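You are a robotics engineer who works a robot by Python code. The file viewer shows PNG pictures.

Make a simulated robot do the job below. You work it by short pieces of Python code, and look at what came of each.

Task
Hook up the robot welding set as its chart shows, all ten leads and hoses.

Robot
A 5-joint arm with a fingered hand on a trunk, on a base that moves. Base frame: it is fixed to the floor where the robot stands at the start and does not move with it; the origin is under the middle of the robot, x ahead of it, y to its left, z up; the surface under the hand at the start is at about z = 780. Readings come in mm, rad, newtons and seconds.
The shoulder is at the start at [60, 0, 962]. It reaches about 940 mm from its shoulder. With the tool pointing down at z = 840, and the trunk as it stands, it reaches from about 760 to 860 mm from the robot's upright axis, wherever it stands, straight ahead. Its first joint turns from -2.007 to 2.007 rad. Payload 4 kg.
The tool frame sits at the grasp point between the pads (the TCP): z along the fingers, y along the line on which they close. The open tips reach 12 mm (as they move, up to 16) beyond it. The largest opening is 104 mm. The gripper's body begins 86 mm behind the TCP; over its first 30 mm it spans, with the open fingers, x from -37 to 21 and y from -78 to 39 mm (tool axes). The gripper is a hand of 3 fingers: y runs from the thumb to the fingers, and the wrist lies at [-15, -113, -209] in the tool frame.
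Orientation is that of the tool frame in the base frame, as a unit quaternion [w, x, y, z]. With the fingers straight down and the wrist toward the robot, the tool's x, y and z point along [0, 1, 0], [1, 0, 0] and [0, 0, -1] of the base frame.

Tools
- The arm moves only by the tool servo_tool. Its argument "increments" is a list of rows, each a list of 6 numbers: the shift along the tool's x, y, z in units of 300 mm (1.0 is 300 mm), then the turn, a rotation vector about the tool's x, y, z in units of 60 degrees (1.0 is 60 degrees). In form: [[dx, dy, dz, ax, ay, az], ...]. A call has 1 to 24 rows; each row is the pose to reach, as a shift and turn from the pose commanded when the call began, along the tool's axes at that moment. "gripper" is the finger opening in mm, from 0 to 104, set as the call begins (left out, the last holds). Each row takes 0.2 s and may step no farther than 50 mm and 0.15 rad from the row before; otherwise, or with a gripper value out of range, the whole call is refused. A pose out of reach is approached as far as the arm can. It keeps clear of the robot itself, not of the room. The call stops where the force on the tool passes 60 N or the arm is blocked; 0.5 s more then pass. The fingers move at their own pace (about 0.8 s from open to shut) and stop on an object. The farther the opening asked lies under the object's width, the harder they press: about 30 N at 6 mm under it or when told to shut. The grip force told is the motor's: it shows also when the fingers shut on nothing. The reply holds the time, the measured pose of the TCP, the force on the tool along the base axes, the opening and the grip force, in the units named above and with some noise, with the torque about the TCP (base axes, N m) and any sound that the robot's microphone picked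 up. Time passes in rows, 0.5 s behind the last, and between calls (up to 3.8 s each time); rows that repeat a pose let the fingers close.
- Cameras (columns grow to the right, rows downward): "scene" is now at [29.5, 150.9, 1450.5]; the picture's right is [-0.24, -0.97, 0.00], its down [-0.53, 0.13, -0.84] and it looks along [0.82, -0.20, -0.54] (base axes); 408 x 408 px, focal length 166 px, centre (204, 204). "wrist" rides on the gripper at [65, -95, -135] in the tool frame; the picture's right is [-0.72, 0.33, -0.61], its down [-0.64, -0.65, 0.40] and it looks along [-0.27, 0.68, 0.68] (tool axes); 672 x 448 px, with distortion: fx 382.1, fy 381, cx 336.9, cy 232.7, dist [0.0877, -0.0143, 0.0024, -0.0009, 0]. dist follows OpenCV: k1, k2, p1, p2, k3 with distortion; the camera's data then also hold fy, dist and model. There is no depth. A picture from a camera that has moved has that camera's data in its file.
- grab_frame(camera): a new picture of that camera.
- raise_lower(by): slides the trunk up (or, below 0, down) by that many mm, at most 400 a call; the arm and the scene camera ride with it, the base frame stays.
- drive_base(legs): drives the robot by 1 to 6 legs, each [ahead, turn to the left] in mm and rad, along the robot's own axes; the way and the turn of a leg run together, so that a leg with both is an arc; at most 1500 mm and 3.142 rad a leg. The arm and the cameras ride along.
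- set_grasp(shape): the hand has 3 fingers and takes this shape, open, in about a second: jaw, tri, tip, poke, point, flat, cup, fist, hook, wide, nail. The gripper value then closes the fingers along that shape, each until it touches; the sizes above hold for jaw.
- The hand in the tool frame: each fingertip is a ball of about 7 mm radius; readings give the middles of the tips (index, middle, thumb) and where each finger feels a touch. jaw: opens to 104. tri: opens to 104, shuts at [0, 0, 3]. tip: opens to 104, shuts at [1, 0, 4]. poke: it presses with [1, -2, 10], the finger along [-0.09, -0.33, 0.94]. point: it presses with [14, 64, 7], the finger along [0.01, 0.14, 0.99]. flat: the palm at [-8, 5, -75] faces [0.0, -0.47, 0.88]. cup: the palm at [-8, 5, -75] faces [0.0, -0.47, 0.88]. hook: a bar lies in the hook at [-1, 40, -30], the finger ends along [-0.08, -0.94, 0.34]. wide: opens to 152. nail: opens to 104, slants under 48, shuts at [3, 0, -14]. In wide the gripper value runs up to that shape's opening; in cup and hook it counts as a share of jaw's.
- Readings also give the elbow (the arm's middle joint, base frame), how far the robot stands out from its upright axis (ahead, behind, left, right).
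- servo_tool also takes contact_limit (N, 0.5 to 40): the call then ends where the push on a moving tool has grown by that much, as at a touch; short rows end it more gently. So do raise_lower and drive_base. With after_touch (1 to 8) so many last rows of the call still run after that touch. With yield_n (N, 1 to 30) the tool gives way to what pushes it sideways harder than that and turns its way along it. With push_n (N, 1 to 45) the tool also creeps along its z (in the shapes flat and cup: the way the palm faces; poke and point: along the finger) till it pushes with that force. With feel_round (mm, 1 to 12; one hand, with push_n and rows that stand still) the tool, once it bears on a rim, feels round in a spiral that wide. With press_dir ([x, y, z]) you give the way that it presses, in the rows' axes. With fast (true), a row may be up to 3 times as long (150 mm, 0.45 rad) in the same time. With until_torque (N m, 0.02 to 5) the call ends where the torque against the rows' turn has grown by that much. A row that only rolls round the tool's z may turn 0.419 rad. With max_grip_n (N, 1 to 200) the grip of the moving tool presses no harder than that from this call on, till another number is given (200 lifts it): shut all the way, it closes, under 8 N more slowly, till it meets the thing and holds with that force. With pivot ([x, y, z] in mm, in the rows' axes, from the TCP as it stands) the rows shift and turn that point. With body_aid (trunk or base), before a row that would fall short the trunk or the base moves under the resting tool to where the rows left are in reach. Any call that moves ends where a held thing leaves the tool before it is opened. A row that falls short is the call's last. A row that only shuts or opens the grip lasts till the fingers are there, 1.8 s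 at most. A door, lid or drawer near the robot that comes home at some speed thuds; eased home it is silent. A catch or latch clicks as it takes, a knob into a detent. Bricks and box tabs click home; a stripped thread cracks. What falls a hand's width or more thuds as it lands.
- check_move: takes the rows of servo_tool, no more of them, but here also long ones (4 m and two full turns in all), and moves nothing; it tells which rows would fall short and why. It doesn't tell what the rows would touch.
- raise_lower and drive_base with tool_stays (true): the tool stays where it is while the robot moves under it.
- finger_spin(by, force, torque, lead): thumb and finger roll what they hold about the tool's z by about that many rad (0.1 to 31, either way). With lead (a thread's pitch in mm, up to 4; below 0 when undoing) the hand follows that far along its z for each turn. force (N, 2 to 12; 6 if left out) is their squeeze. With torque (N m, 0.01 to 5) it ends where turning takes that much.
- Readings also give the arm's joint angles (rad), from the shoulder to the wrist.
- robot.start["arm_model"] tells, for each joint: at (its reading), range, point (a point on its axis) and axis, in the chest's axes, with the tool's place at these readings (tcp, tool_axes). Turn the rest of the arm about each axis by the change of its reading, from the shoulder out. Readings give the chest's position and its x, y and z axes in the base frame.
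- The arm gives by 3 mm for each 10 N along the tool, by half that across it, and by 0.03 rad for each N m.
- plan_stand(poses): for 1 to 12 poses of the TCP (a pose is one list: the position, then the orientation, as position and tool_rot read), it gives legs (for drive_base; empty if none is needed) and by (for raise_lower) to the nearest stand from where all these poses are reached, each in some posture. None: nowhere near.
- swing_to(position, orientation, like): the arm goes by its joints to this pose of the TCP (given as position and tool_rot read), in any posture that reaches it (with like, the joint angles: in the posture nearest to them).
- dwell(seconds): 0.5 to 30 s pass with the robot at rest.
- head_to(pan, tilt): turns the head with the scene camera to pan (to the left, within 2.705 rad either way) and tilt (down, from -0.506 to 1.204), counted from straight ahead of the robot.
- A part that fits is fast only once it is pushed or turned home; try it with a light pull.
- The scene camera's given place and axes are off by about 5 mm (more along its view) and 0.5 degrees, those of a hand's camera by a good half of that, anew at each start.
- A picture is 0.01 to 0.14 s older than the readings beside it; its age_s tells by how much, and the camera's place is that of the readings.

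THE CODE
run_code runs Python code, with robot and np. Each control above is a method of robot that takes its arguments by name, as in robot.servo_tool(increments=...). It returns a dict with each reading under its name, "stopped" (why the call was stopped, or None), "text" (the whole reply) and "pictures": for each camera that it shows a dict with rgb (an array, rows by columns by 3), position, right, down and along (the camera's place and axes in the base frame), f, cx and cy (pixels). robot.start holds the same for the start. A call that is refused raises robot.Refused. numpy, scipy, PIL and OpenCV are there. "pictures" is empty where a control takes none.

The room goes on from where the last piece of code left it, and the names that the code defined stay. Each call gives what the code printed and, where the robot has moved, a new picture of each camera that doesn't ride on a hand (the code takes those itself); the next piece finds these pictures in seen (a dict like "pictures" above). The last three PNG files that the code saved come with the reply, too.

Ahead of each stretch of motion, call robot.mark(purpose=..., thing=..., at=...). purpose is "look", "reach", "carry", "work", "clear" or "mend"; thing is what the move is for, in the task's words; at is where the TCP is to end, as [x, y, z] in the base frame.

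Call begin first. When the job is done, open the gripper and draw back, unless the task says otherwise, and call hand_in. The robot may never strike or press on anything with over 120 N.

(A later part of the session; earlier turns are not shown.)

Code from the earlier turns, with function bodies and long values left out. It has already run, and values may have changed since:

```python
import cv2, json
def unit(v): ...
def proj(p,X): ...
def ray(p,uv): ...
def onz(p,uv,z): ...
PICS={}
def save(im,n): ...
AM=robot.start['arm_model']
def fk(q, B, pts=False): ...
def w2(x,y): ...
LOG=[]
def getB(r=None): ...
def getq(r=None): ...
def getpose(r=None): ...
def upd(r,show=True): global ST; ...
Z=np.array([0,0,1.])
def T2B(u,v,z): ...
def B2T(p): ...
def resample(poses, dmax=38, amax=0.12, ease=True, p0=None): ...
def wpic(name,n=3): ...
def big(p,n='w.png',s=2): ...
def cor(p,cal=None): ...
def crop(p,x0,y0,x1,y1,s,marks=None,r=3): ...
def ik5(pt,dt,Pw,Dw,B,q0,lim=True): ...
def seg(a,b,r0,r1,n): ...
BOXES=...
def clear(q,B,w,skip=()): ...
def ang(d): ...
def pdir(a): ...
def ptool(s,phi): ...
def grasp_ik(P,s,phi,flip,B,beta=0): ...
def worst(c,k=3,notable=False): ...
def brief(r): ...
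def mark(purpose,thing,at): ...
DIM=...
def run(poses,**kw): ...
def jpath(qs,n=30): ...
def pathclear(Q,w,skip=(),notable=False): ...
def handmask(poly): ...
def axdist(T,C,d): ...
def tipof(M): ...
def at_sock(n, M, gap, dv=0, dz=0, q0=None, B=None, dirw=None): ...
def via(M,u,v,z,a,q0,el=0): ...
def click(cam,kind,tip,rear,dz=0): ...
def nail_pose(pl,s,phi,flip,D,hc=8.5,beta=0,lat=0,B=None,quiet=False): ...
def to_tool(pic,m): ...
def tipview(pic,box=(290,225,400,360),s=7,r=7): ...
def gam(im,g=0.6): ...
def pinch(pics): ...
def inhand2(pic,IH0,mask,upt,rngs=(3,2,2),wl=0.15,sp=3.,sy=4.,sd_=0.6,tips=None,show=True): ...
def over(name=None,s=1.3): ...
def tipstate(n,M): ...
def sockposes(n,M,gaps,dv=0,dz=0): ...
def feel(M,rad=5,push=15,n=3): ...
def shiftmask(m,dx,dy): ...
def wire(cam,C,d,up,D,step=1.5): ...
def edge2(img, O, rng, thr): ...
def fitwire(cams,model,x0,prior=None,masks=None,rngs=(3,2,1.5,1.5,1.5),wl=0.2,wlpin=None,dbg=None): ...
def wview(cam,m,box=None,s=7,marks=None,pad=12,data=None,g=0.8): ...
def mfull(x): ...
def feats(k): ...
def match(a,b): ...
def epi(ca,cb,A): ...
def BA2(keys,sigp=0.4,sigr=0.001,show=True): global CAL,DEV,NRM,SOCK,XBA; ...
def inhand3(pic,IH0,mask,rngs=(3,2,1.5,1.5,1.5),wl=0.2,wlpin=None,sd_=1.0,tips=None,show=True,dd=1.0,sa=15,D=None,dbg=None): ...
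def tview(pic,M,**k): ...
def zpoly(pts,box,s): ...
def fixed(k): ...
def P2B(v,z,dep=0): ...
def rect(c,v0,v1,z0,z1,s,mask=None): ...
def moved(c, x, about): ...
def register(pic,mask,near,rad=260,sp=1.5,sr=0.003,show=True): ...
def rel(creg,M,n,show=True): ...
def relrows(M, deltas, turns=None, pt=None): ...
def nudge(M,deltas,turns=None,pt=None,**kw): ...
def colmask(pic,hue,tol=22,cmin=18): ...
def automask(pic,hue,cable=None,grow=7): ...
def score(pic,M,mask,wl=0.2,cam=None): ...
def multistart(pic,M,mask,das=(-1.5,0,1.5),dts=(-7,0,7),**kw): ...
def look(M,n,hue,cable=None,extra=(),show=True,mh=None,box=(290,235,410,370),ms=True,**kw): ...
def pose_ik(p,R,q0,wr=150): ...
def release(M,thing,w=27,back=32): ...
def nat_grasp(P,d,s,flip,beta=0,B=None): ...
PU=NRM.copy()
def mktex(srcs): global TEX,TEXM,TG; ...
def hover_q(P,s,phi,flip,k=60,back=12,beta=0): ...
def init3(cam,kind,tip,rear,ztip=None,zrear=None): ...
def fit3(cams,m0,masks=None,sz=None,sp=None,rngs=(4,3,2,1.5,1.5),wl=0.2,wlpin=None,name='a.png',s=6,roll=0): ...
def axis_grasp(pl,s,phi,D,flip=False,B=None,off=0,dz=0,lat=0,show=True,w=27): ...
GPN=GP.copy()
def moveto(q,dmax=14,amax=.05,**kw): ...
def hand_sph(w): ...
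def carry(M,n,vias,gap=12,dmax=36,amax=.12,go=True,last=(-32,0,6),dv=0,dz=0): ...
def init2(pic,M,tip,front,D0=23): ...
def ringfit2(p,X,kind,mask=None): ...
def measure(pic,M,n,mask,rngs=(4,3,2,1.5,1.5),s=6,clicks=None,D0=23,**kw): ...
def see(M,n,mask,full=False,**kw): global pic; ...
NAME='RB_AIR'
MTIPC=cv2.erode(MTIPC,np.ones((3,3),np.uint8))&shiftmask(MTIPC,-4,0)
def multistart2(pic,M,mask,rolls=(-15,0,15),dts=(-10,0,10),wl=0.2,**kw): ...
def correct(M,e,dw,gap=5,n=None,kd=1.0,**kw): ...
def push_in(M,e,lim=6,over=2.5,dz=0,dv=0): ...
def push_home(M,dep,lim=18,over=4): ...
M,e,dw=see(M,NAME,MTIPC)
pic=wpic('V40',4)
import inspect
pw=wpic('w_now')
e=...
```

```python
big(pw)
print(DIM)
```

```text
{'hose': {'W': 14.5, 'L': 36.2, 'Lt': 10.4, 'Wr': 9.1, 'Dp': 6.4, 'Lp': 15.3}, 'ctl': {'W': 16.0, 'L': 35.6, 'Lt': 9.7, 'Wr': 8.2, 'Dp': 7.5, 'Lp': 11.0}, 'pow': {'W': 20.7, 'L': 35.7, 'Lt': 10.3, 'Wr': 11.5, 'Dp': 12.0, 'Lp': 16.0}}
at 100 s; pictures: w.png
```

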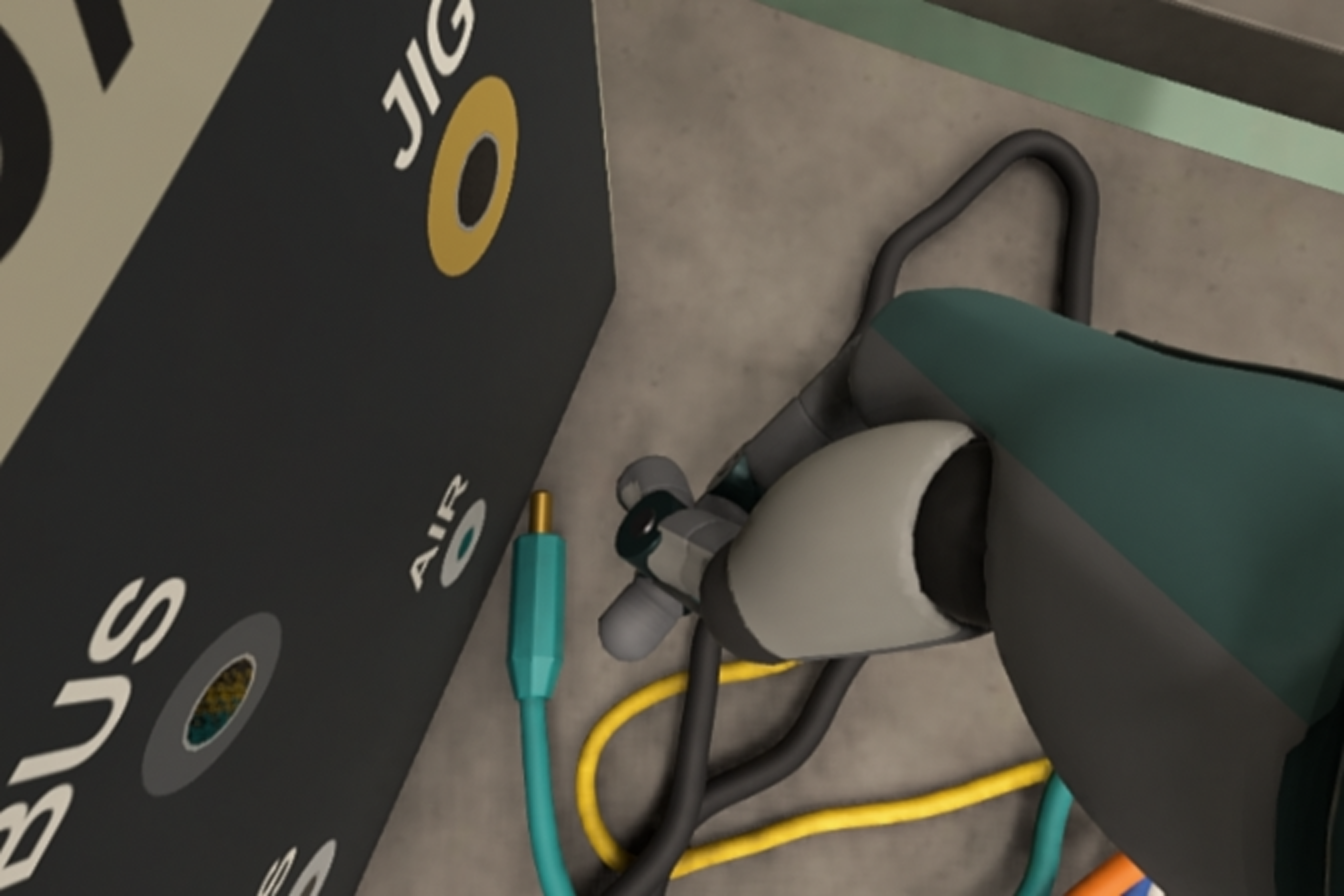

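```python
import time
mk=handmask([(295,220),(672,130),(672,448),(520,448),(500,335),(295,335)])
cr=register(pw,mk,SOCK['RB_AIR'],rad=200)
m0=init3(cr,'hose',(542,492),(535,697))
TA=fit3([cr],m0,masks=[mk],sz=1.0,sp=2)
print(B2T(TA[0]),B2T(tipof(TA)))
print(BOXES)
```

```text
reg [ 1.  -1.8 -0.5] [-0.23  0.   -0.09] sd [0. 0. 0.] 6414 4.6
click len 59.8 of 61.900000000000006
plug mid [ 865.7 -639.2  789.2] h 1.2 ang -67.4 pitch -13.7 roll -21 err 0.19 313 sd [0.1 0.1 0.6 0.7 0.2 0.4]
[ 873.161 -657.13   784.454] [ 878.877 -670.85   780.823]
{'PS': ((882, 1150), (-185, 92), (780, 1128)), 'WF': ((882, 1150), (-490, -200), (780, 1000)), 'RB': ((882, 1150), (-742, -508), (780, 1000)), 'table': ((440, 1200), (-858, 192), (745, 780))}
at 100 s; pictures: a.png
```

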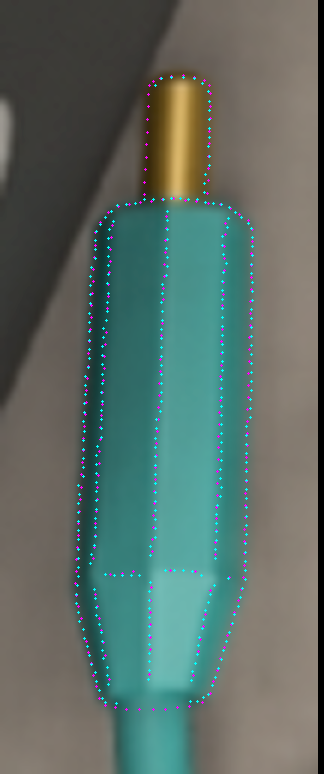

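```python
GP=GPN.copy() if hasattr(GPN,'copy') else np.array(GPN)
def hand_sph(w):
    y=w/2+7; S=[]
    tip=(2.5,y,-13.5); dip=(5,y+12,-21); pip=(8,y*.5+29,-40); mcp=(12,26,-70)
    S+=[seg(tip,dip,7.5,8.5,3),seg(dip,pip,8.5,10,4),seg(pip,mcp,10,13,5)]
    S+=[seg((-9,-4,-50),(-10,1,-35),8,8.5,3),seg((-10,1,-35),(-11,27,-32),8.5,9.5,4),seg((-11,27,-32),(-16,26,-70),10,13,5)]
    tip=(2,-y,-14.5); ip=(1,-y-20,-24); mp=(0,-y*.4-35,-52); cm=(0,-33,-85)
    S+=[seg(tip,ip,8,10,4),seg(ip,mp,10,12,4),seg(mp,cm,13,19,4)]
    for x in(-18,3): S+=[seg((x,20,-80),(x,-45,-110),19,19,5)]
    S+=[seg((-15,-40,-112),(-15,-71,-153),28,34,4),seg((-15,-71,-153),(-15,-113,-209),38,47,4),np.array([[69.5,-106,-146,17]]),seg((69,-106,-146),(0,-80,-150),7,7,5)]
    return np.vstack(S)
HS={}
v=unit(TA[0]-cr['position']); TA=(TA[0]+v*3.2/v[2],)+TA[1:]
print(B2T(TA[0]),B2T(TA[0]-TA[1]*46))
for D in (28,40,55):
  for phi in (15,25,35,45,55):
    for off in (0,-10):
      print(D,off,end=' '); axis_grasp(TA,-1,phi,D,w=22,off=off)
nl=[l for l in LOG if l.get('shape')=='nail']
for l in nl[::6]: print(l['t'],l['gripper_width'],l['fingertips'],l.get('touch'),l['ft_force'])
```

```text
[ 872.639 -656.963  787.654] [ 855.452 -615.715  798.573]
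28 0 Traceback (most recent call last):
  File "code14", line 8, in ik5
    o=least_squares(res,np.clip(q0,QR[:,0]+.011,QR[:,1]-.011),bounds=(QR[:,0]+.01,QR[:,1]-.01),xtol=1e-9,ftol=1e-9)
  File "code14", line 7, in res
    p,R=fk(q,B); return np.r_[p+R@pt-Pw,(R@dt-Dw)*300]
        ~~^^^^^
  File "code3", line 22, in fk
    o=fk_chest(q,pts)
  File "code3", line 18, in fk_chest
    return R@TCP0+t,R@TA
                    ~^~~
ValueError: setting an array element with a sequence. The requested array has an inhomogeneous shape after 1 dimensions. The detected shape was (4,) + inhomogeneous part.
at 100 s; pictures: none, as the robot has not moved
```

```python
import linecache
pl_t=TA
TA=np.array(AM['tool_axes']).T; U_,S_,V_=np.linalg.svd(TA); TA=U_@V_
print(fk(getq(),getB())[0],getpose()[0])
for D in (28,40,55):
  for phi in (15,25,35,45,55):
    for off in (0,):
      print(D,off,end=' '); axis_grasp(pl_t,-1,phi,D,w=22,off=off)
nl=[l for l in LOG if l.get('shape')=='nail']
for l in nl[::5]: print(l['t'],l['gripper_width'],l['fingertips'],l.get('touch'),l['ft_force'])
```

```text
[ 976.125 -397.75   838.552] [ 977.6 -396.9  838.4]
28 0 phi 15 e 0.0 q [ 0.25  1.61  0.74  0.84 -0.85] ytilt -38.8 tips [[874.0, -624.0, 782.0], [851.0, -640.0, 806.0]] [('RB', -62.0, 51), ('chart', -40.0, 60)]
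28 0 phi 25 e 0.0 q [ 0.24  1.44  1.12  0.41 -0.92] ytilt -30.7 tips [[876.0, -624.0, 784.0], [849.0, -640.0, 804.0]] [('RB', -49.4, 36), ('table', -4.3, 2)]
28 0 phi 35 e 0.0 q [ 0.24  1.36  1.37  0.   -0.96] ytilt -21.9 tips [[877.0, -624.0, 786.0], [847.0, -640.0, 802.0]] [('RB', -36.9, 36), ('table', -0.7, 0)]
28 0 phi 45 e 0.0 q [ 0.24  1.36  1.55 -0.43 -0.96] ytilt -10.9 tips [[879.0, -625.0, 790.0], [846.0, -639.0, 798.0]] [('RB', -21.8, 36), ('table', 2.7, 0)]
28 0 phi 55 e 0.0 q [ 0.25  1.48  1.62 -1.02 -0.83] ytilt 10.3 tips [[880.0, -626.0, 797.0], [845.0, -638.0, 792.0]] [('RB', -15.9, 6), ('table', 3.7, 24)]
40 0 phi 15 e 0.0 q [ 0.23  1.57  0.82  0.8  -0.84] ytilt -38.9 tips [[869.0, -613.0, 785.0], [846.0, -629.0, 809.0]] [('RB', -57.7, 51), ('chart', -35.2, 60)]
40 0 phi 25 e 0.0 q [ 0.23  1.41  1.18  0.38 -0.9 ] ytilt -30.5 tips [[871.0, -613.0, 787.0], [845.0, -629.0, 807.0]] [('RB', -44.7, 36), ('table', -1.3, 2)]
40 0 phi 35 e 0.0 q [ 0.23  1.34  1.42 -0.03 -0.94] ytilt -21.2 tips [[873.0, -613.0, 790.0], [843.0, -629.0, 804.0]] [('RB', -31.9, 36), ('table', 2.4, 0)]
40 0 phi 45 e 0.0 q [ 0.23  1.35  1.59 -0.48 -0.93] ytilt -9.3 tips [[875.0, -614.0, 793.0], [841.0, -628.0, 801.0]] [('RB', -16.0, 36), ('table', 6.1, 0)]
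40 0 phi 55 e 0.0 q [ 0.24  1.54  1.63 -1.22 -0.71] ytilt 20.4 tips [[875.0, -616.0, 803.0], [841.0, -626.0, 791.0]] [('RB', -8.6, 6), ('table', 2.0, 27)]
55 0 phi 15 e 0.0 q [ 0.21  1.53  0.9   0.76 -0.82] ytilt -39.0 tips [[864.0, -600.0, 788.0], [841.0, -616.0, 813.0]] [('RB', -52.4, 51), ('chart', -29.2, 60)]
55 0 phi 25 e 0.0 q [ 0.21  1.38  1.24  0.34 -0.88] ytilt -30.1 tips [[866.0, -600.0, 790.0], [839.0, -616.0, 811.0]] [('RB', -38.8, 36), ('table', 2.4, 2)]
55 0 phi 35 e 0.0 q [ 0.21  1.32  1.48 -0.08 -0.91] ytilt -20.2 tips [[867.0, -600.0, 793.0], [837.0, -615.0, 808.0]] [('RB', -25.5, 36), ('table', 6.2, 0)]
55 0 phi 45 e 0.0 q [ 0.21  1.33  1.64 -0.56 -0.89] ytilt -7.1 tips [[869.0, -601.0, 798.0], [836.0, -615.0, 804.0]] [('RB', -9.6, 6), ('table', 10.3, 0)]
55 0 phi 55 e 4.8 q [ 0.22  1.55  1.65 -1.31 -0.66] ytilt 23.9 tips [[868.0, -605.0, 808.0], [835.0, -614.0, 794.0]] [('RB', -1.5, 2), ('table', 3.3, 27)]
31.8 90.9 [[0.5, 57.0, 3.2], [-9.0, -4.3, -44.2], [-0.2, -58.1, 2.7]] None [-0.3, 0.2, -1.0]
40.0 12.5 [[3.5, 13.6, -13.2], [-9.4, -3.1, -57.1], [3.7, -11.8, -15.1]] [[-1.0, 9.1, -9.2], None, [1.1, -6.1, -10.4]] [-1.7, -0.4, 4.0]
49.6 11.9 [[4.2, 13.3, -13.6], [-9.2, -3.5, -59.4], [3.3, -12.3, -14.9]] [[-0.3, 6.7, -9.2], None, [1.1, -7.1, -9.7]] [-1.5, -1.1, -0.4]
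59.5 9.5 [[2.9, 10.8, -14.3], [-9.2, -3.5, -59.4], [5.4, -11.9, -14.8]] [[0.6, 7.0, -12.5], None, [3.7, -7.1, -11.7]] [-0.1, 0.1, -0.6]
68.8 8.3 [[3.2, 11.8, -13.7], [-9.2, -3.5, -59.4], [4.3, -11.0, -14.9]] [[1.3, 7.9, -11.7], None, [3.1, -7.0, -12.0]] [-9.2, -5.5, -0.7]
79.8 28.8 [[2.2, 21.0, -13.0], [-9.0, -3.7, -47.3], [1.9, -21.9, -14.7]] None [0.5, 0.6, -0.5]
at 100 s; pictures: none, as the robot has not moved
```

```python
B=getB(); q=getq()
qh,e=ik5(GP,ptool(1,25)[0],T2B(775,-570,885),pdir(8),B,q)
P_,Q=jpath([qh]); print(e,qh,pathclear(Q,30))
mark('mend','teal hose',fk(qh,B)[0])
run(resample(P_,25,.08),gripper=30)
r=upd(robot.set_grasp(shape='nail'),False); brief(r)
pw=wpic('H1'); big(pw); over()
```

```text
4.71284255688613e-11 [ 0.257  1.012  2.034 -0.287  1.372] [('RB', 42.7, (54, 0)), ('table', 50.0, (2, 0)), ('chart', 68.1, (54, 0))]
t 101.7 stop None T [ 778.9 -566.3  871.8] F [ 0.4  0.8 -0.2] w 27.0 ff 0.0 q [ 0.265  1.016  2.03  -0.286  1.372] cz 1289.5
    fingertips: [[-0.1, 22.1, 4.1], [-8.7, -3.0, -46.6], [0.5, -23.1, 4.1]]
t 102.6 stop None T [ 779.3 -566.   871.7] F [ 0.  -0.2 -0.5] w 97.2 ff 0.1 q [ 0.264  1.018  2.028 -0.284  1.374] cz 1289.5
    fingertips: [[0.4, 57.4, 2.2], [-8.7, -3.0, -46.6], [-0.6, -58.7, 2.3]]
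at 103 s; pictures: scene, w.png, o2.png
```

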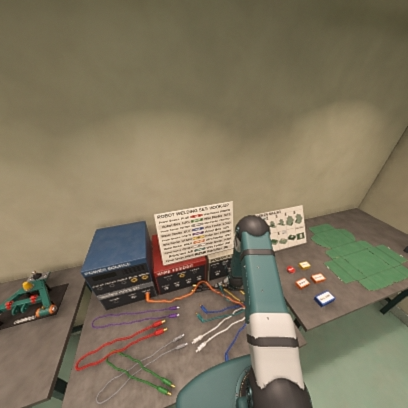

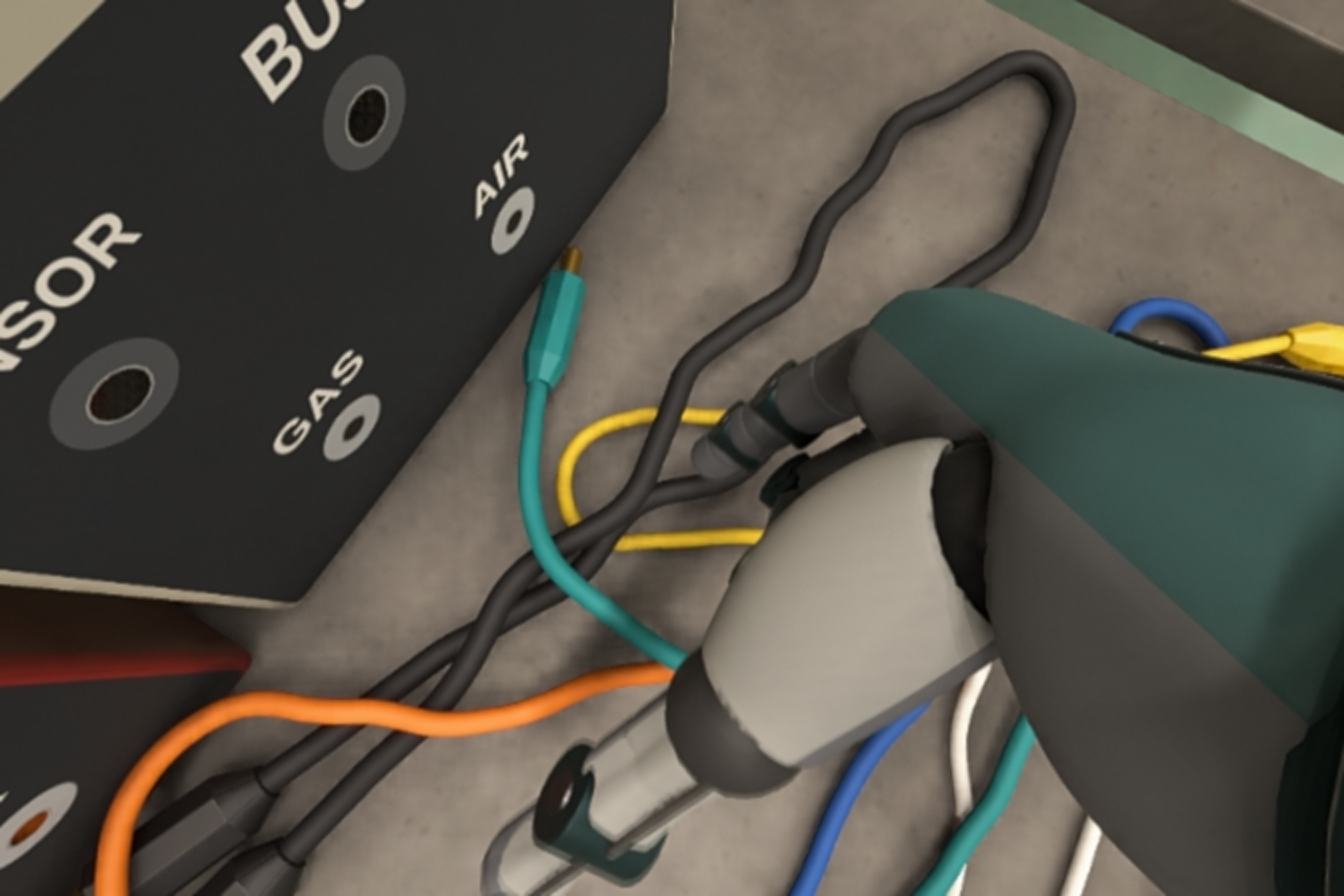

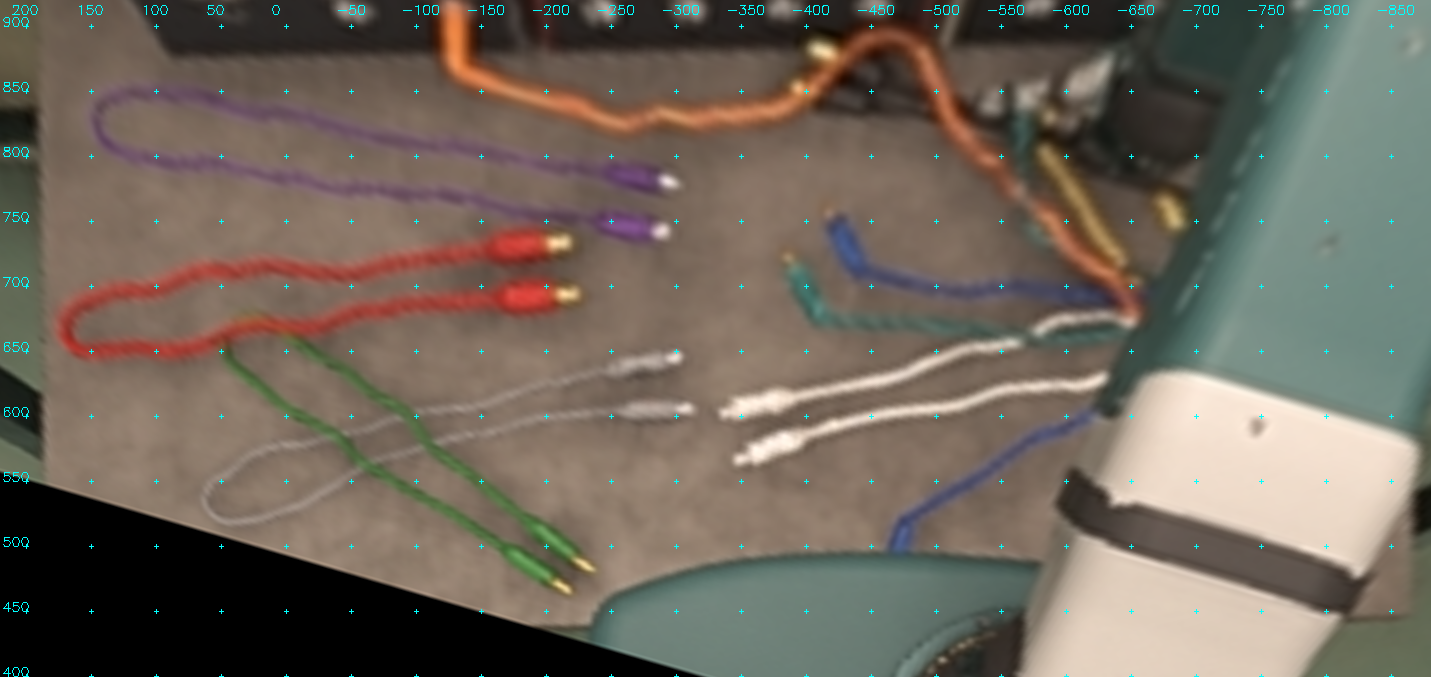

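```python
cr0=cr
MH=handmask([(230,448),(335,330),(345,215),(430,140),(672,170),(672,448)])
cr1=register(pw,MH,SOCK['RB_GAS'],rad=200)
S_=PICS['S'] if 'S' in PICS else None
print(type(S_), B2T(S_['position']) if S_ else None, B2T(cr1['position']),B2T(cr0['position']))
def curve_tri(c1,pts1,c0,poly0):
    poly=np.array([w2(*p) for p in poly0]); dense=np.vstack([np.linspace(a,b,30) for a,b in zip(poly[:-1],poly[1:])]); out=[]
    for p in pts1:
        r=ray(c1,[w2(*p)])[0]; zs=np.arange(783,830,.25); X=c1['position']+r[None]*((zs-c1['position'][2])/r[2])[:,None]
        d=np.linalg.norm(proj(c0,X)[:,None]-dense[None],axis=2).min(1); i=d.argmin(); out.append(X[i]); print(p,B2T(X[i]).round(1),d[i].round(1))
    return out
curve_tri(cr1,[(542,385),(530,440),(530,500),(545,550)],cr0,[(535,690),(535,760),(542,830),(560,890)])
for p in [(545,550),(580,590),(630,628),(680,662)]:
    r=ray(cr1,[w2(*p)])[0]
    o=[]
    for z in (790,800,810,820):
        X=cr1['position']+r*(z-cr1['position'][2])/r[2]; s=S_['position']; Y=s+(X-s)*(788-s[2])/(X[2]-s[2]); o.append((z,B2T(X)[:2].round(0).tolist(),B2T(Y)[:2].round(0).tolist()))
    print(p,o)
save(gam(crop(pw,230,150,400,380,5),.8),'a.png')
```

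```text
reg [ 0.4 -0.7 -1.3] [-0.12  0.28 -0.04] sd [0.  0.  0.1] 9109 3.2
<class 'dict'> [ 291.235 -305.864 1778.6  ] [ 781.808 -557.606 1053.532] [ 834.686 -644.801 1020.647]
(542, 385) [ 856.4 -617.3  790. ] 0.7
(530, 440) [ 849.8 -599.   784.5] 0.2
(530, 500) [ 835.1 -579.9  795.2] 0.1
(545, 550) [ 823.2 -569.1  783. ] 13.1
(545, 550) [(790, [822.0, -569.0], [823.0, -569.0]), (800, [821.0, -568.0], [827.0, -572.0]), (810, [819.0, -568.0], [831.0, -574.0]), (820, [818.0, -568.0], [835.0, -576.0])]
(580, 590) [(790, [805.0, -564.0], [806.0, -564.0]), (800, [804.0, -564.0], [810.0, -567.0]), (810, [803.0, -563.0], [814.0, -569.0]), (820, [802.0, -563.0], [819.0, -572.0])]
(630, 628) [(790, [783.0, -562.0], [784.0, -563.0]), (800, [783.0, -562.0], [789.0, -565.0]), (810, [783.0, -562.0], [795.0, -568.0]), (820, [783.0, -562.0], [800.0, -570.0])]
(680, 662) [(790, [763.0, -562.0], [764.0, -562.0]), (800, [764.0, -562.0], [770.0, -565.0]), (810, [765.0, -562.0], [776.0, -567.0]), (820, [766.0, -561.0], [781.0, -570.0])]
at 103 s; pictures: a.png
```

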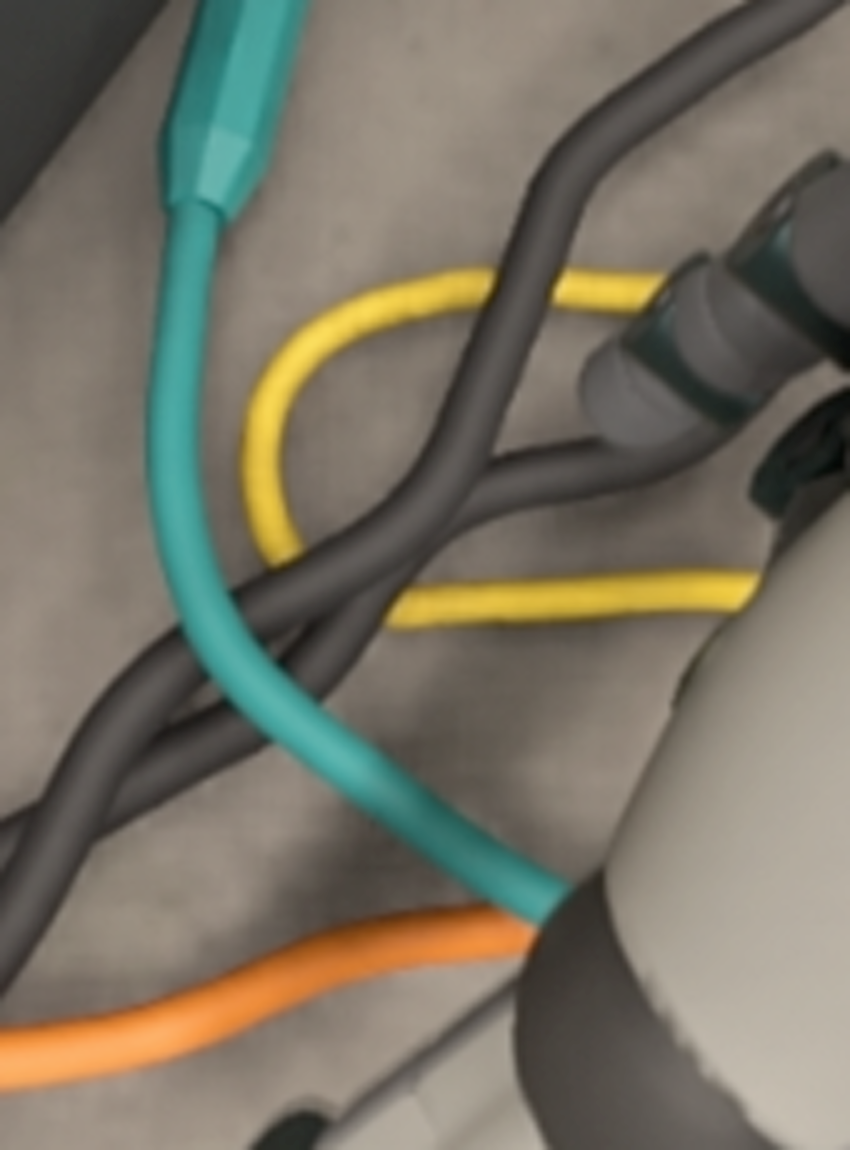

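```python
B=getB(); q=getq()
Ph=T2B(793,-562.5,797.5)
for a,phi in ((0,20),(8,25),(15,25),(15,35)):
    qg,e=ik5(GP,ptool(1,phi)[0],Ph,pdir(a)*.99+Z*.12,B,q); p,R=fk(qg,B); w=19
    print(a,phi,qg.round(2),'ytilt',np.degrees(np.arcsin(R[2,1])).round(1),'y ang',ang(R[:,1]).round(0),B2T(np.array([[2.2,w/2+7,-13],[2,-w/2-8,-14.7]])@R.T+p).round(0).tolist(),worst(clear(qg,B,w),2))
qg,e=ik5(GP,ptool(1,25)[0],Ph,pdir(8)*.99+Z*.12,B,q); p,R=fk(qg,B)
q1,e=ik5(GP,ptool(1,25)[0],Ph-R[:,2]*22+Z*4,pdir(8)*.99+Z*.12,B,qg)
mark('mend','teal hose',p)
moveto(q1,dmax=18,gripper=21)
pw=wpic('H2'); c=cor(pw); im=cv2.resize(pw['rgb'],None,fx=2,fy=2,interpolation=cv2.INTER_CUBIC)
for z in (790,795,800,805):
    for (u,v) in ((805,-564),(793,-562.5),(823,-569)):
        x=proj(c,[T2B(u,v,z)])[0]*2+.5; cv2.circle(im,tuple(int(k) for k in x),2,(255,0,0),-1)
save(im,'w.png')
```

```text
0 20 [ 0.23  1.28  1.82 -0.38  1.5 ] ytilt -32.0 y ang -86.0 [[795.0, -577.0, 788.0], [791.0, -549.0, 807.0]] [('table', -0.1, 2), ('RB', 75.8, 54)]
8 25 [ 0.23  1.31  1.85 -0.53  1.4 ] ytilt -27.4 y ang -78.0 [[797.0, -577.0, 789.0], [790.0, -548.0, 806.0]] [('table', 1.8, 19), ('RB', 76.0, 2)]
15 25 [ 0.23  1.31  1.86 -0.57  1.27] ytilt -23.1 y ang -72.0 [[798.0, -577.0, 790.0], [788.0, -548.0, 805.0]] [('table', 3.0, 0), ('RB', 72.7, 2)]
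15 35 [ 0.23  1.38  1.88 -0.82  1.36] ytilt -20.6 y ang -72.0 [[798.0, -577.0, 791.0], [788.0, -548.0, 804.0]] [('table', 1.9, 19), ('RB', 74.0, 2)]
t 105.0 stop None T [ 786.4 -564.8  804.4] F [ 0.3 -0.2  0.5] w 24.3 ff 16.6 q [ 0.257  1.248  1.927 -0.545  1.377] cz 1289.5
    fingertips: [[1.5, 18.2, -12.1], [-8.8, -3.1, -46.5], [1.8, -20.5, -15.5]]
at 105 s; pictures: scene, w.png
```

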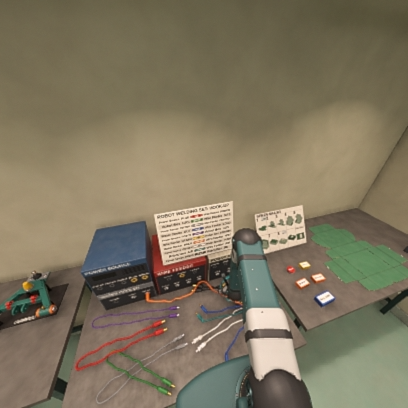

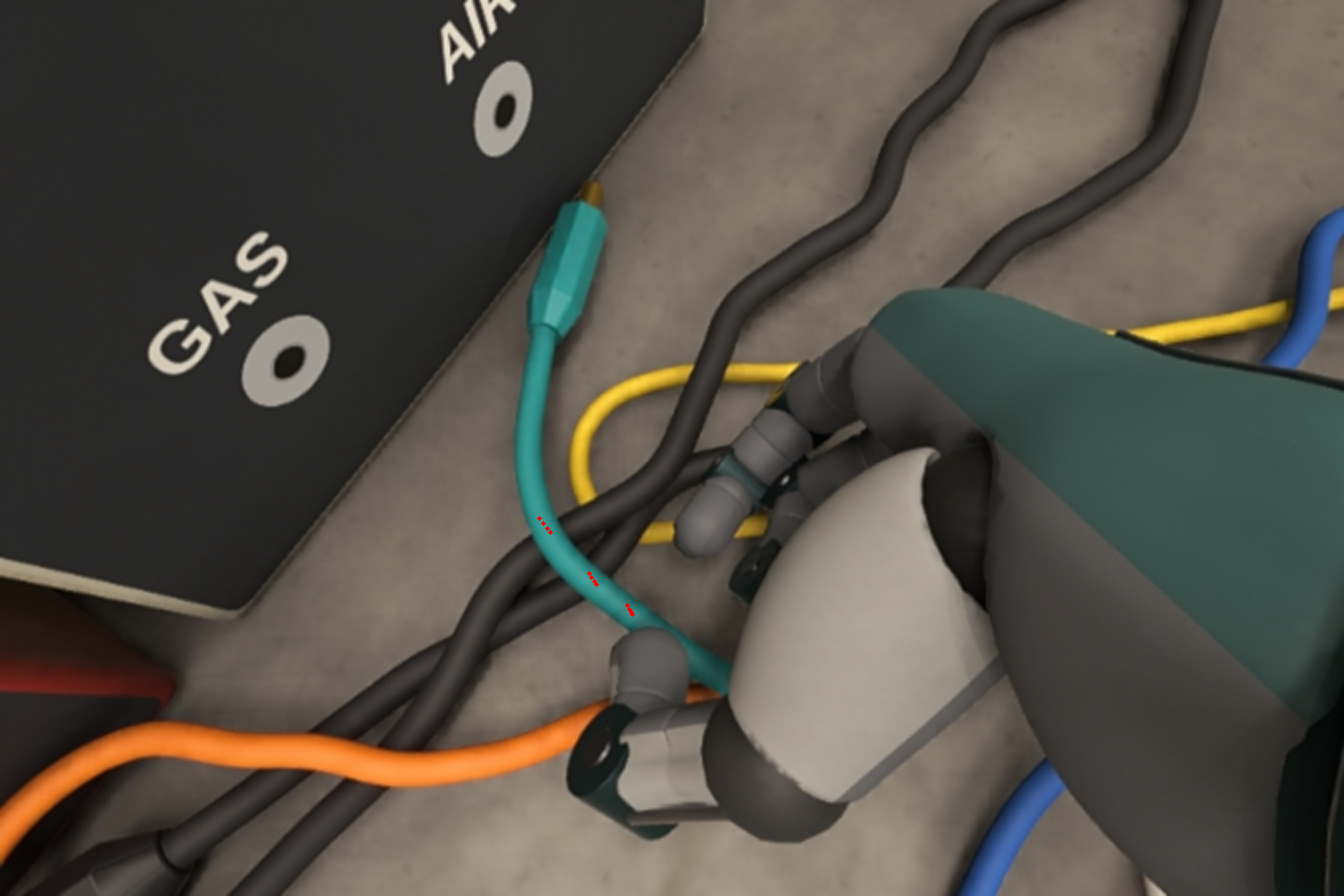

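```python
r=moveto(qg,dmax=8,contact_limit=3)
r=upd(robot.servo_tool(increments=[[0]*6],gripper=0,max_grip_n=9),False); brief(r)
pw=wpic('H3'); big(pw)
```

```text
t 106.5 stop stopped in row 4: the force on the tool changed by as much as was asked; the commanded pose now lies on the row's line, as far along as the tool got T [ 792.2 -562.   795.3] F [-1.1  0.4  1.6] w 20.9 ff 0.0 q [ 0.248  1.279  1.887 -0.539  1.384] cz 1289.5
    fingertips: [[2.8, 17.4, -13.9], [-8.8, -3.1, -46.5], [1.9, -18.9, -14.9]]
    stopped in row 4: the force on the tool changed by as much as was asked; the commanded pose now lies on the row's line, as far along as the tool got
t 108.0 stop None T [ 793.6 -560.1  794. ] F [-0.1  0.1  1. ] w 2.6 ff 8.6 q [ 0.244  1.281  1.887 -0.538  1.389] cz 1289.5
    mean force: [-0.08, -0.08, 0.47]
    fingertips: [[3.3, 3.8, -13.4], [-9.3, -4.3, -48.4], [2.5, -14.2, -15.0]]
at 108 s; pictures: scene, w.png
```

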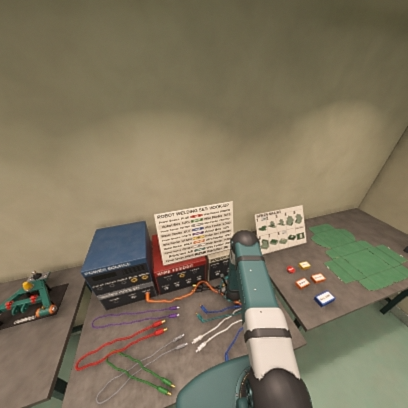

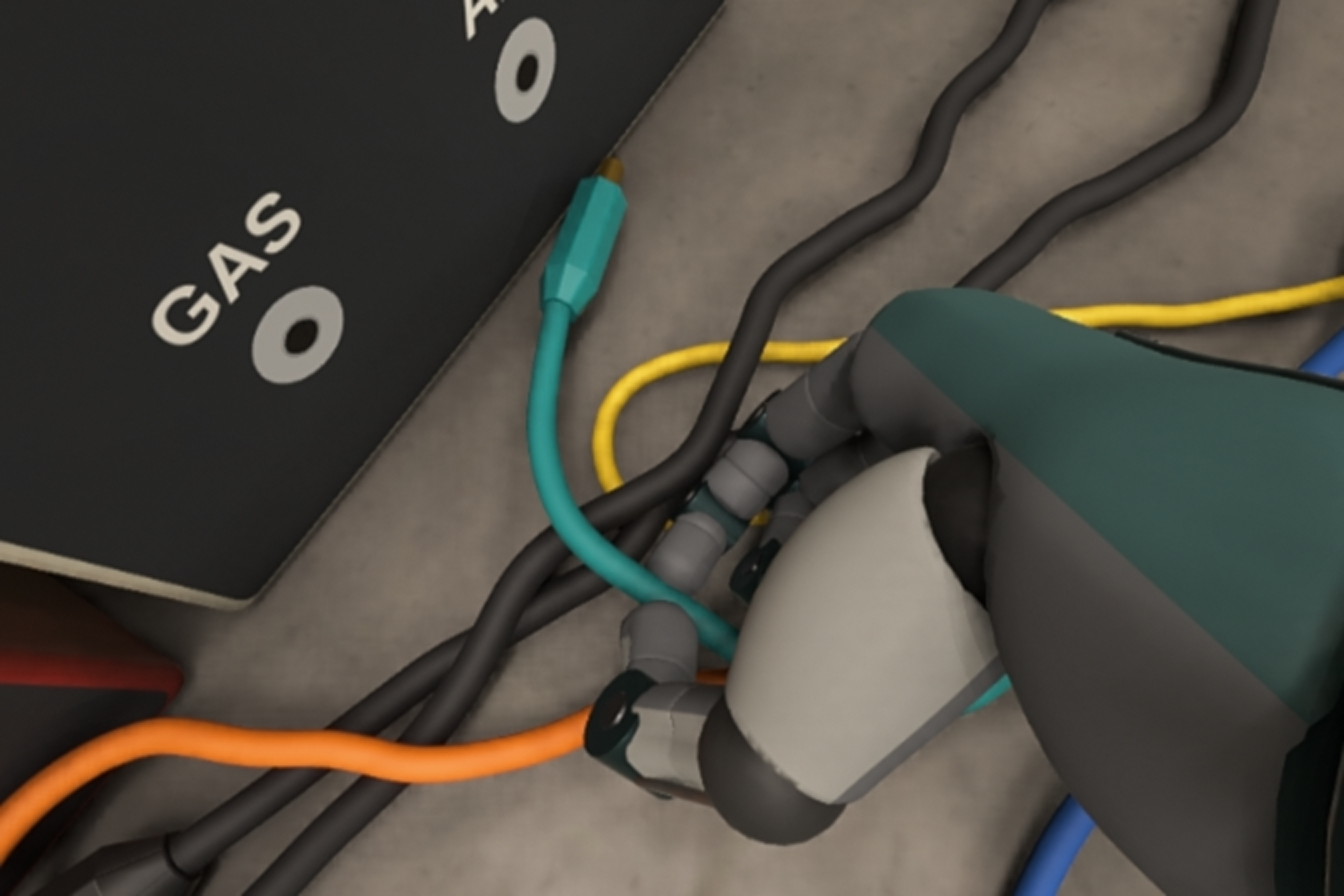

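```python
B=getB(); q=getq(); pt=ptool(1,25)[0]
def gq(u,v,z,a,el=0,q0=None,pt_=None):
    qq,e=ik5(GP,pt if pt_ is None else pt_,T2B(u,v,z),pdir(a)*np.cos(np.radians(el))+Z*np.sin(np.radians(el)),getB(),getq() if q0 is None else q0)
    if e>.5: print('ik',e)
    return qq
qs=[gq(780,-558,830,10,7),gq(762,-546,905,45,10)]
P_,Q=jpath(qs); print(pathclear(Q[3:],10))
mark('mend','teal hose',fk(qs[-1],B)[0])
run(resample(P_,16,.09))
pw=wpic('H4'); big(pw); over()
```

```text
[('table', 19.6, (19, 0)), ('RB', 82.9, (2, 2)), ('WF', 108.2, (26, 3))]
t 111.2 stop None T [ 767.5 -543.9  887.8] F [-0.3  0.4 -0.5] w 0.0 ff 9.2 q [ 0.22   1.216  2.22  -1.335  0.714] cz 1289.5
    fingertips: [[3.3, 3.8, -13.4], [-9.4, -3.2, -58.1], [3.4, -13.5, -15.0]]
at 111 s; pictures: scene, w.png, o2.png
```

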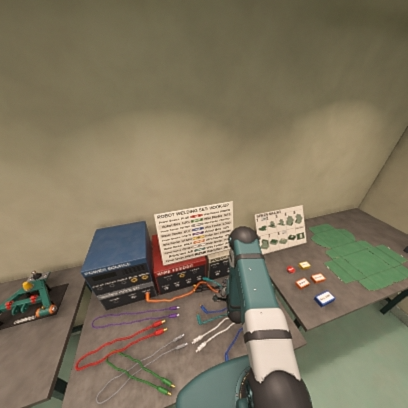

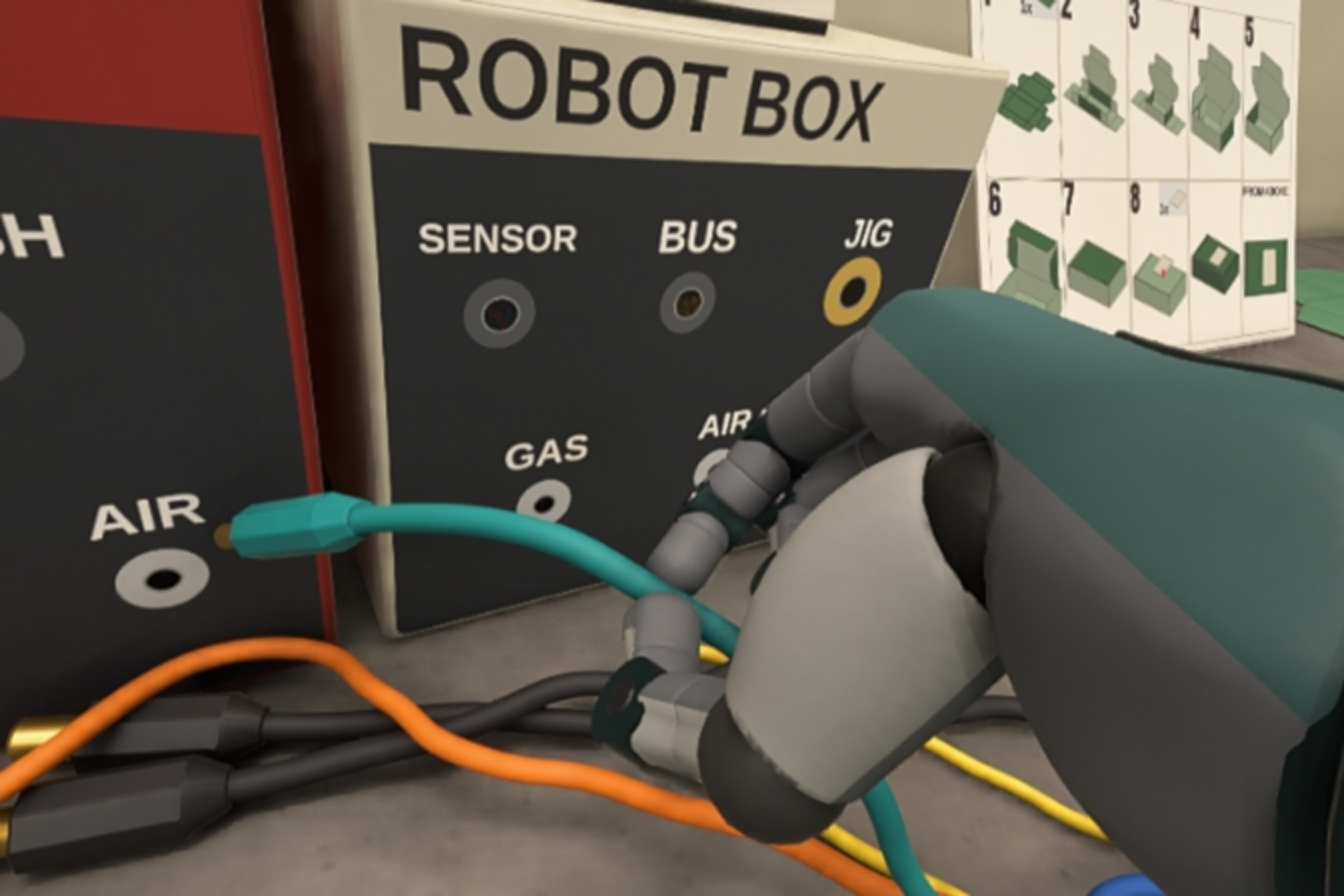

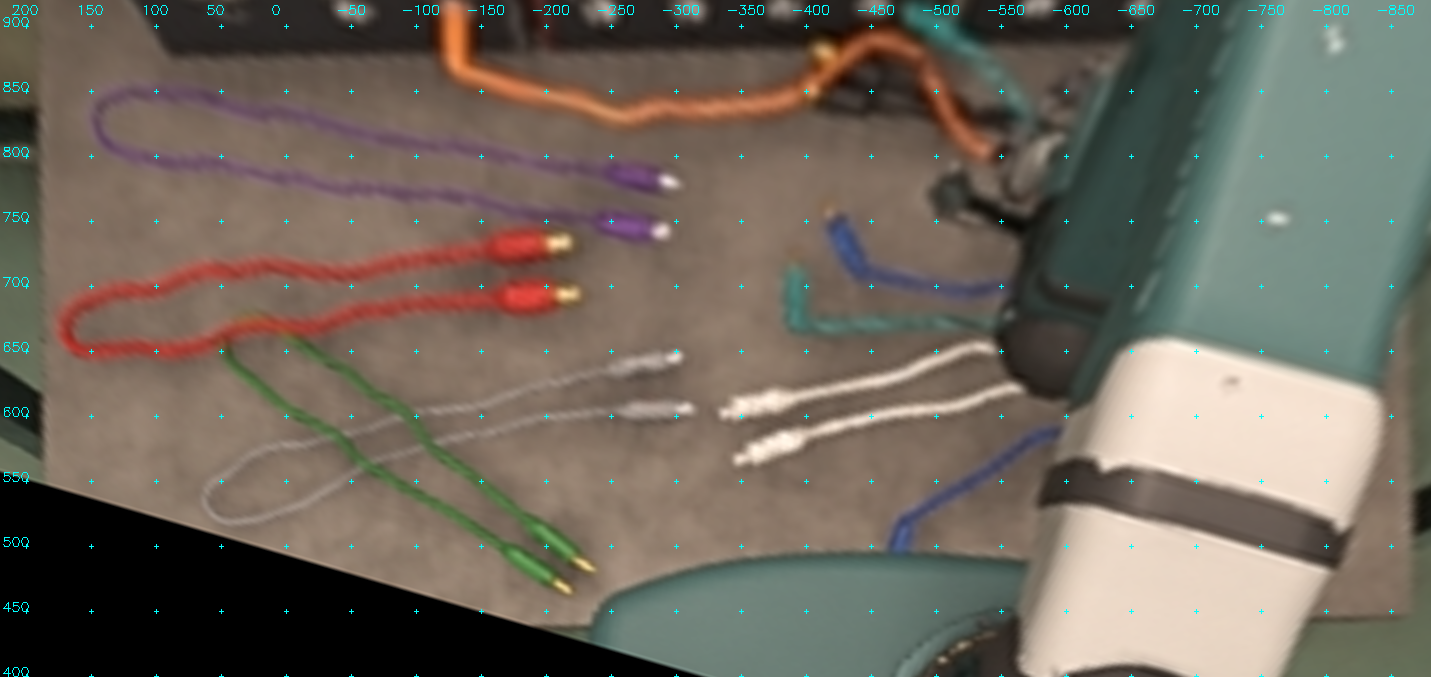

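```python
B=getB()
qa,e,an=grasp_ik(T2B(722,-562,872),1,20,False,B); print(e,an,qa)
qb,e,an=grasp_ik(T2B(700,-572,803),1,16,False,B); print(e,an,qb)
P_,Q=jpath([qa,qb]); print(pathclear(Q,10))
mark('mend','teal hose',fk(qb,B)[0])
run(resample(P_,16,.09))
pw=wpic('H5'); big(pw)
```

```text
4.728494246033163e-13 47.30063222418596 [ 0.274  1.119  2.237 -0.937  0.544]
3.681102113836543e-13 49.50540047596796 [ 0.311  1.325  2.112 -0.991  0.445]
[('table', 15.1, (0, 60)), ('RB', 99.9, (6, 3)), ('WF', 123.3, (2, 0))]
t 114.6 stop None T [ 700.6 -573.   791.2] F [ 0.4  0.9 -0.2] w 0.0 ff 8.9 q [ 0.318  1.318  2.119 -0.986  0.442] cz 1289.5
    fingertips: [[3.3, 3.8, -13.4], [-9.4, -3.2, -58.1], [3.4, -13.5, -15.0]]
at 115 s; pictures: scene, w.png
```

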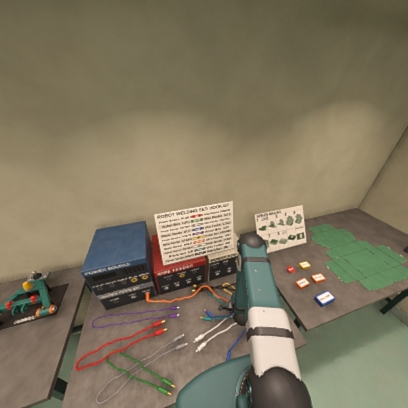

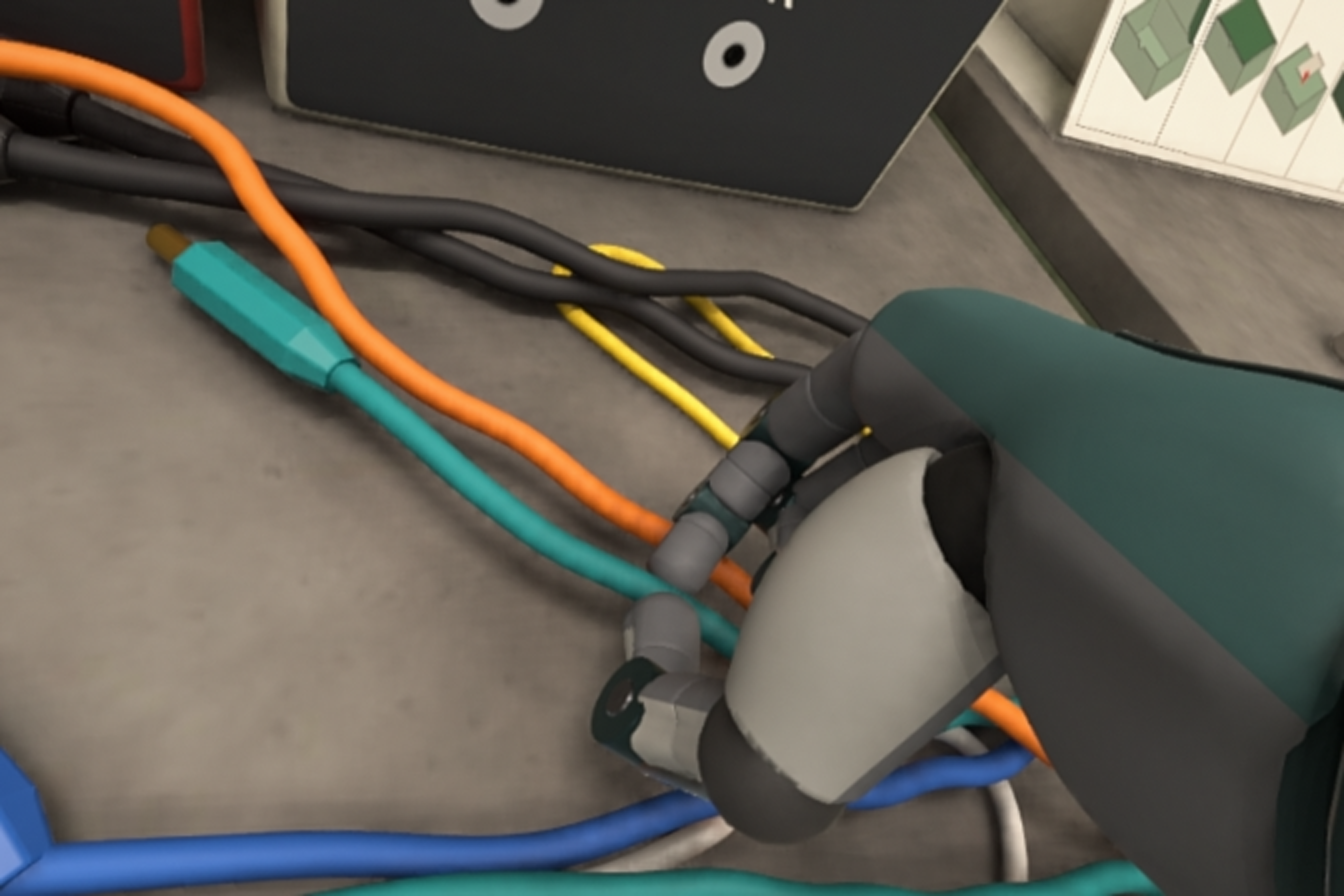

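```python
c=cor(pw); m0=init3(c,'hose',(158,236),(345,378)); pl=fit3([c],m0,sz=1.0,sp=2)
print(B2T(onz(c,[w2(*p) for p in [(300,260),(350,330),(420,385),(500,430),(600,500),(660,530)]],785)).round(0))
for phi in (25,30,35,40): nail_pose(pl,1,phi,False,26)
```

```text
click len 54.9 of 61.900000000000006
plug mid [ 787.1 -498.   791.8] h 3.8 ang 37.2 pitch -4.9 roll 4 err 0.3 205 sd [0.7 0.2 0.7 0.6 0.5 0.7]
[[ 814. -507.  785.]
 [ 791. -516.  785.]
 [ 773. -531.  785.]
 [ 758. -548.  785.]
 [ 735. -570.  785.]
 [ 725. -584.  785.]]
grasp e 0.0 off 14.4 q [ 0.113  1.374  1.923 -0.916  0.659]
grasp e 0.0 off 10.0 q [ 0.115  1.403  1.923 -0.992  0.765]
grasp e 0.0 off 6.2 q [ 0.116  1.436  1.919 -1.072  0.861]
grasp e 0.0 off 3.0 q [ 0.117  1.474  1.91  -1.154  0.949]
at 115 s; pictures: a.png
```

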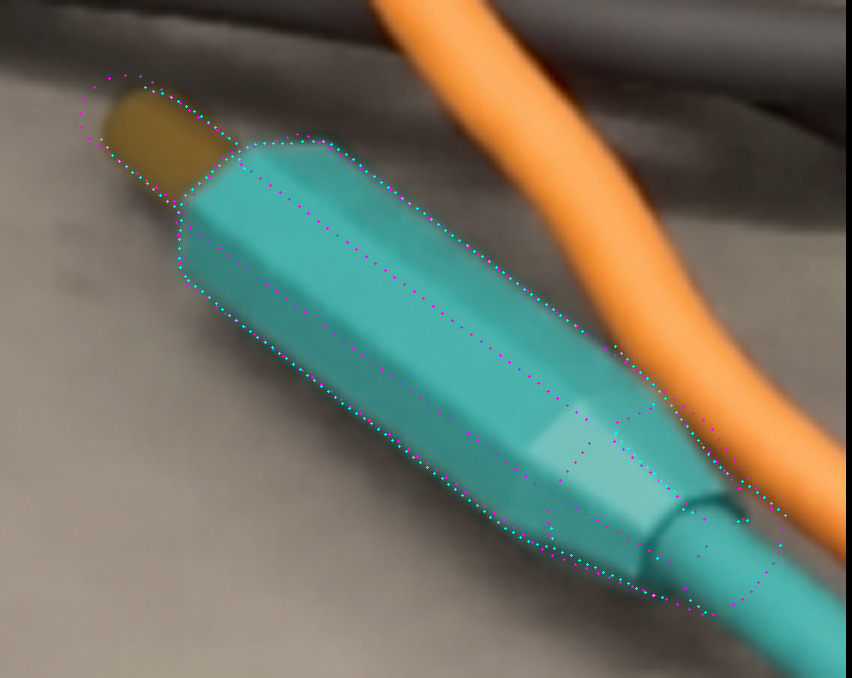

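```python
B=getB()
qa,e,an=grasp_ik(T2B(694,-567,838),1,12,False,B); print(e,an,qa)
qa2,e,an=grasp_ik(T2B(688,-560,836),1,7,False,B); print(e,an,qa2)
qb,e,an=grasp_ik(T2B(686,-562,801),1,7,False,B); print(e,an,qb)
P_,Q=jpath([qa,qa2,qb]); print(pathclear(Q,10))
mark('mend','teal hose',fk(qb,B)[0])
run(resample(P_,14,.06))
pw=wpic('H6'); big(pw)
```

```text
1.9896434070355951e-13 54.828655629245354 [ 0.299  1.203  2.213 -0.949  0.339]
3.023814811808623e-13 62.18957349446158 [ 0.28   1.196  2.222 -0.932  0.201]
1.1262094228727727e-13 61.81253255767656 [ 0.286  1.306  2.139 -0.959  0.201]
[('table', 13.0, (0, 90)), ('RB', 147.4, (6, 11)), ('WF', 172.0, (6, 62))]
t 117.1 stop None T [ 684.4 -563.   785.1] F [0.5 0.8 0.1] w 0.0 ff 9.2 q [ 0.291  1.312  2.136 -0.962  0.194] cz 1289.5
    fingertips: [[3.3, 3.8, -13.4], [-9.4, -3.2, -58.1], [3.4, -13.5, -15.0]]
at 117 s; pictures: scene, w.png
```

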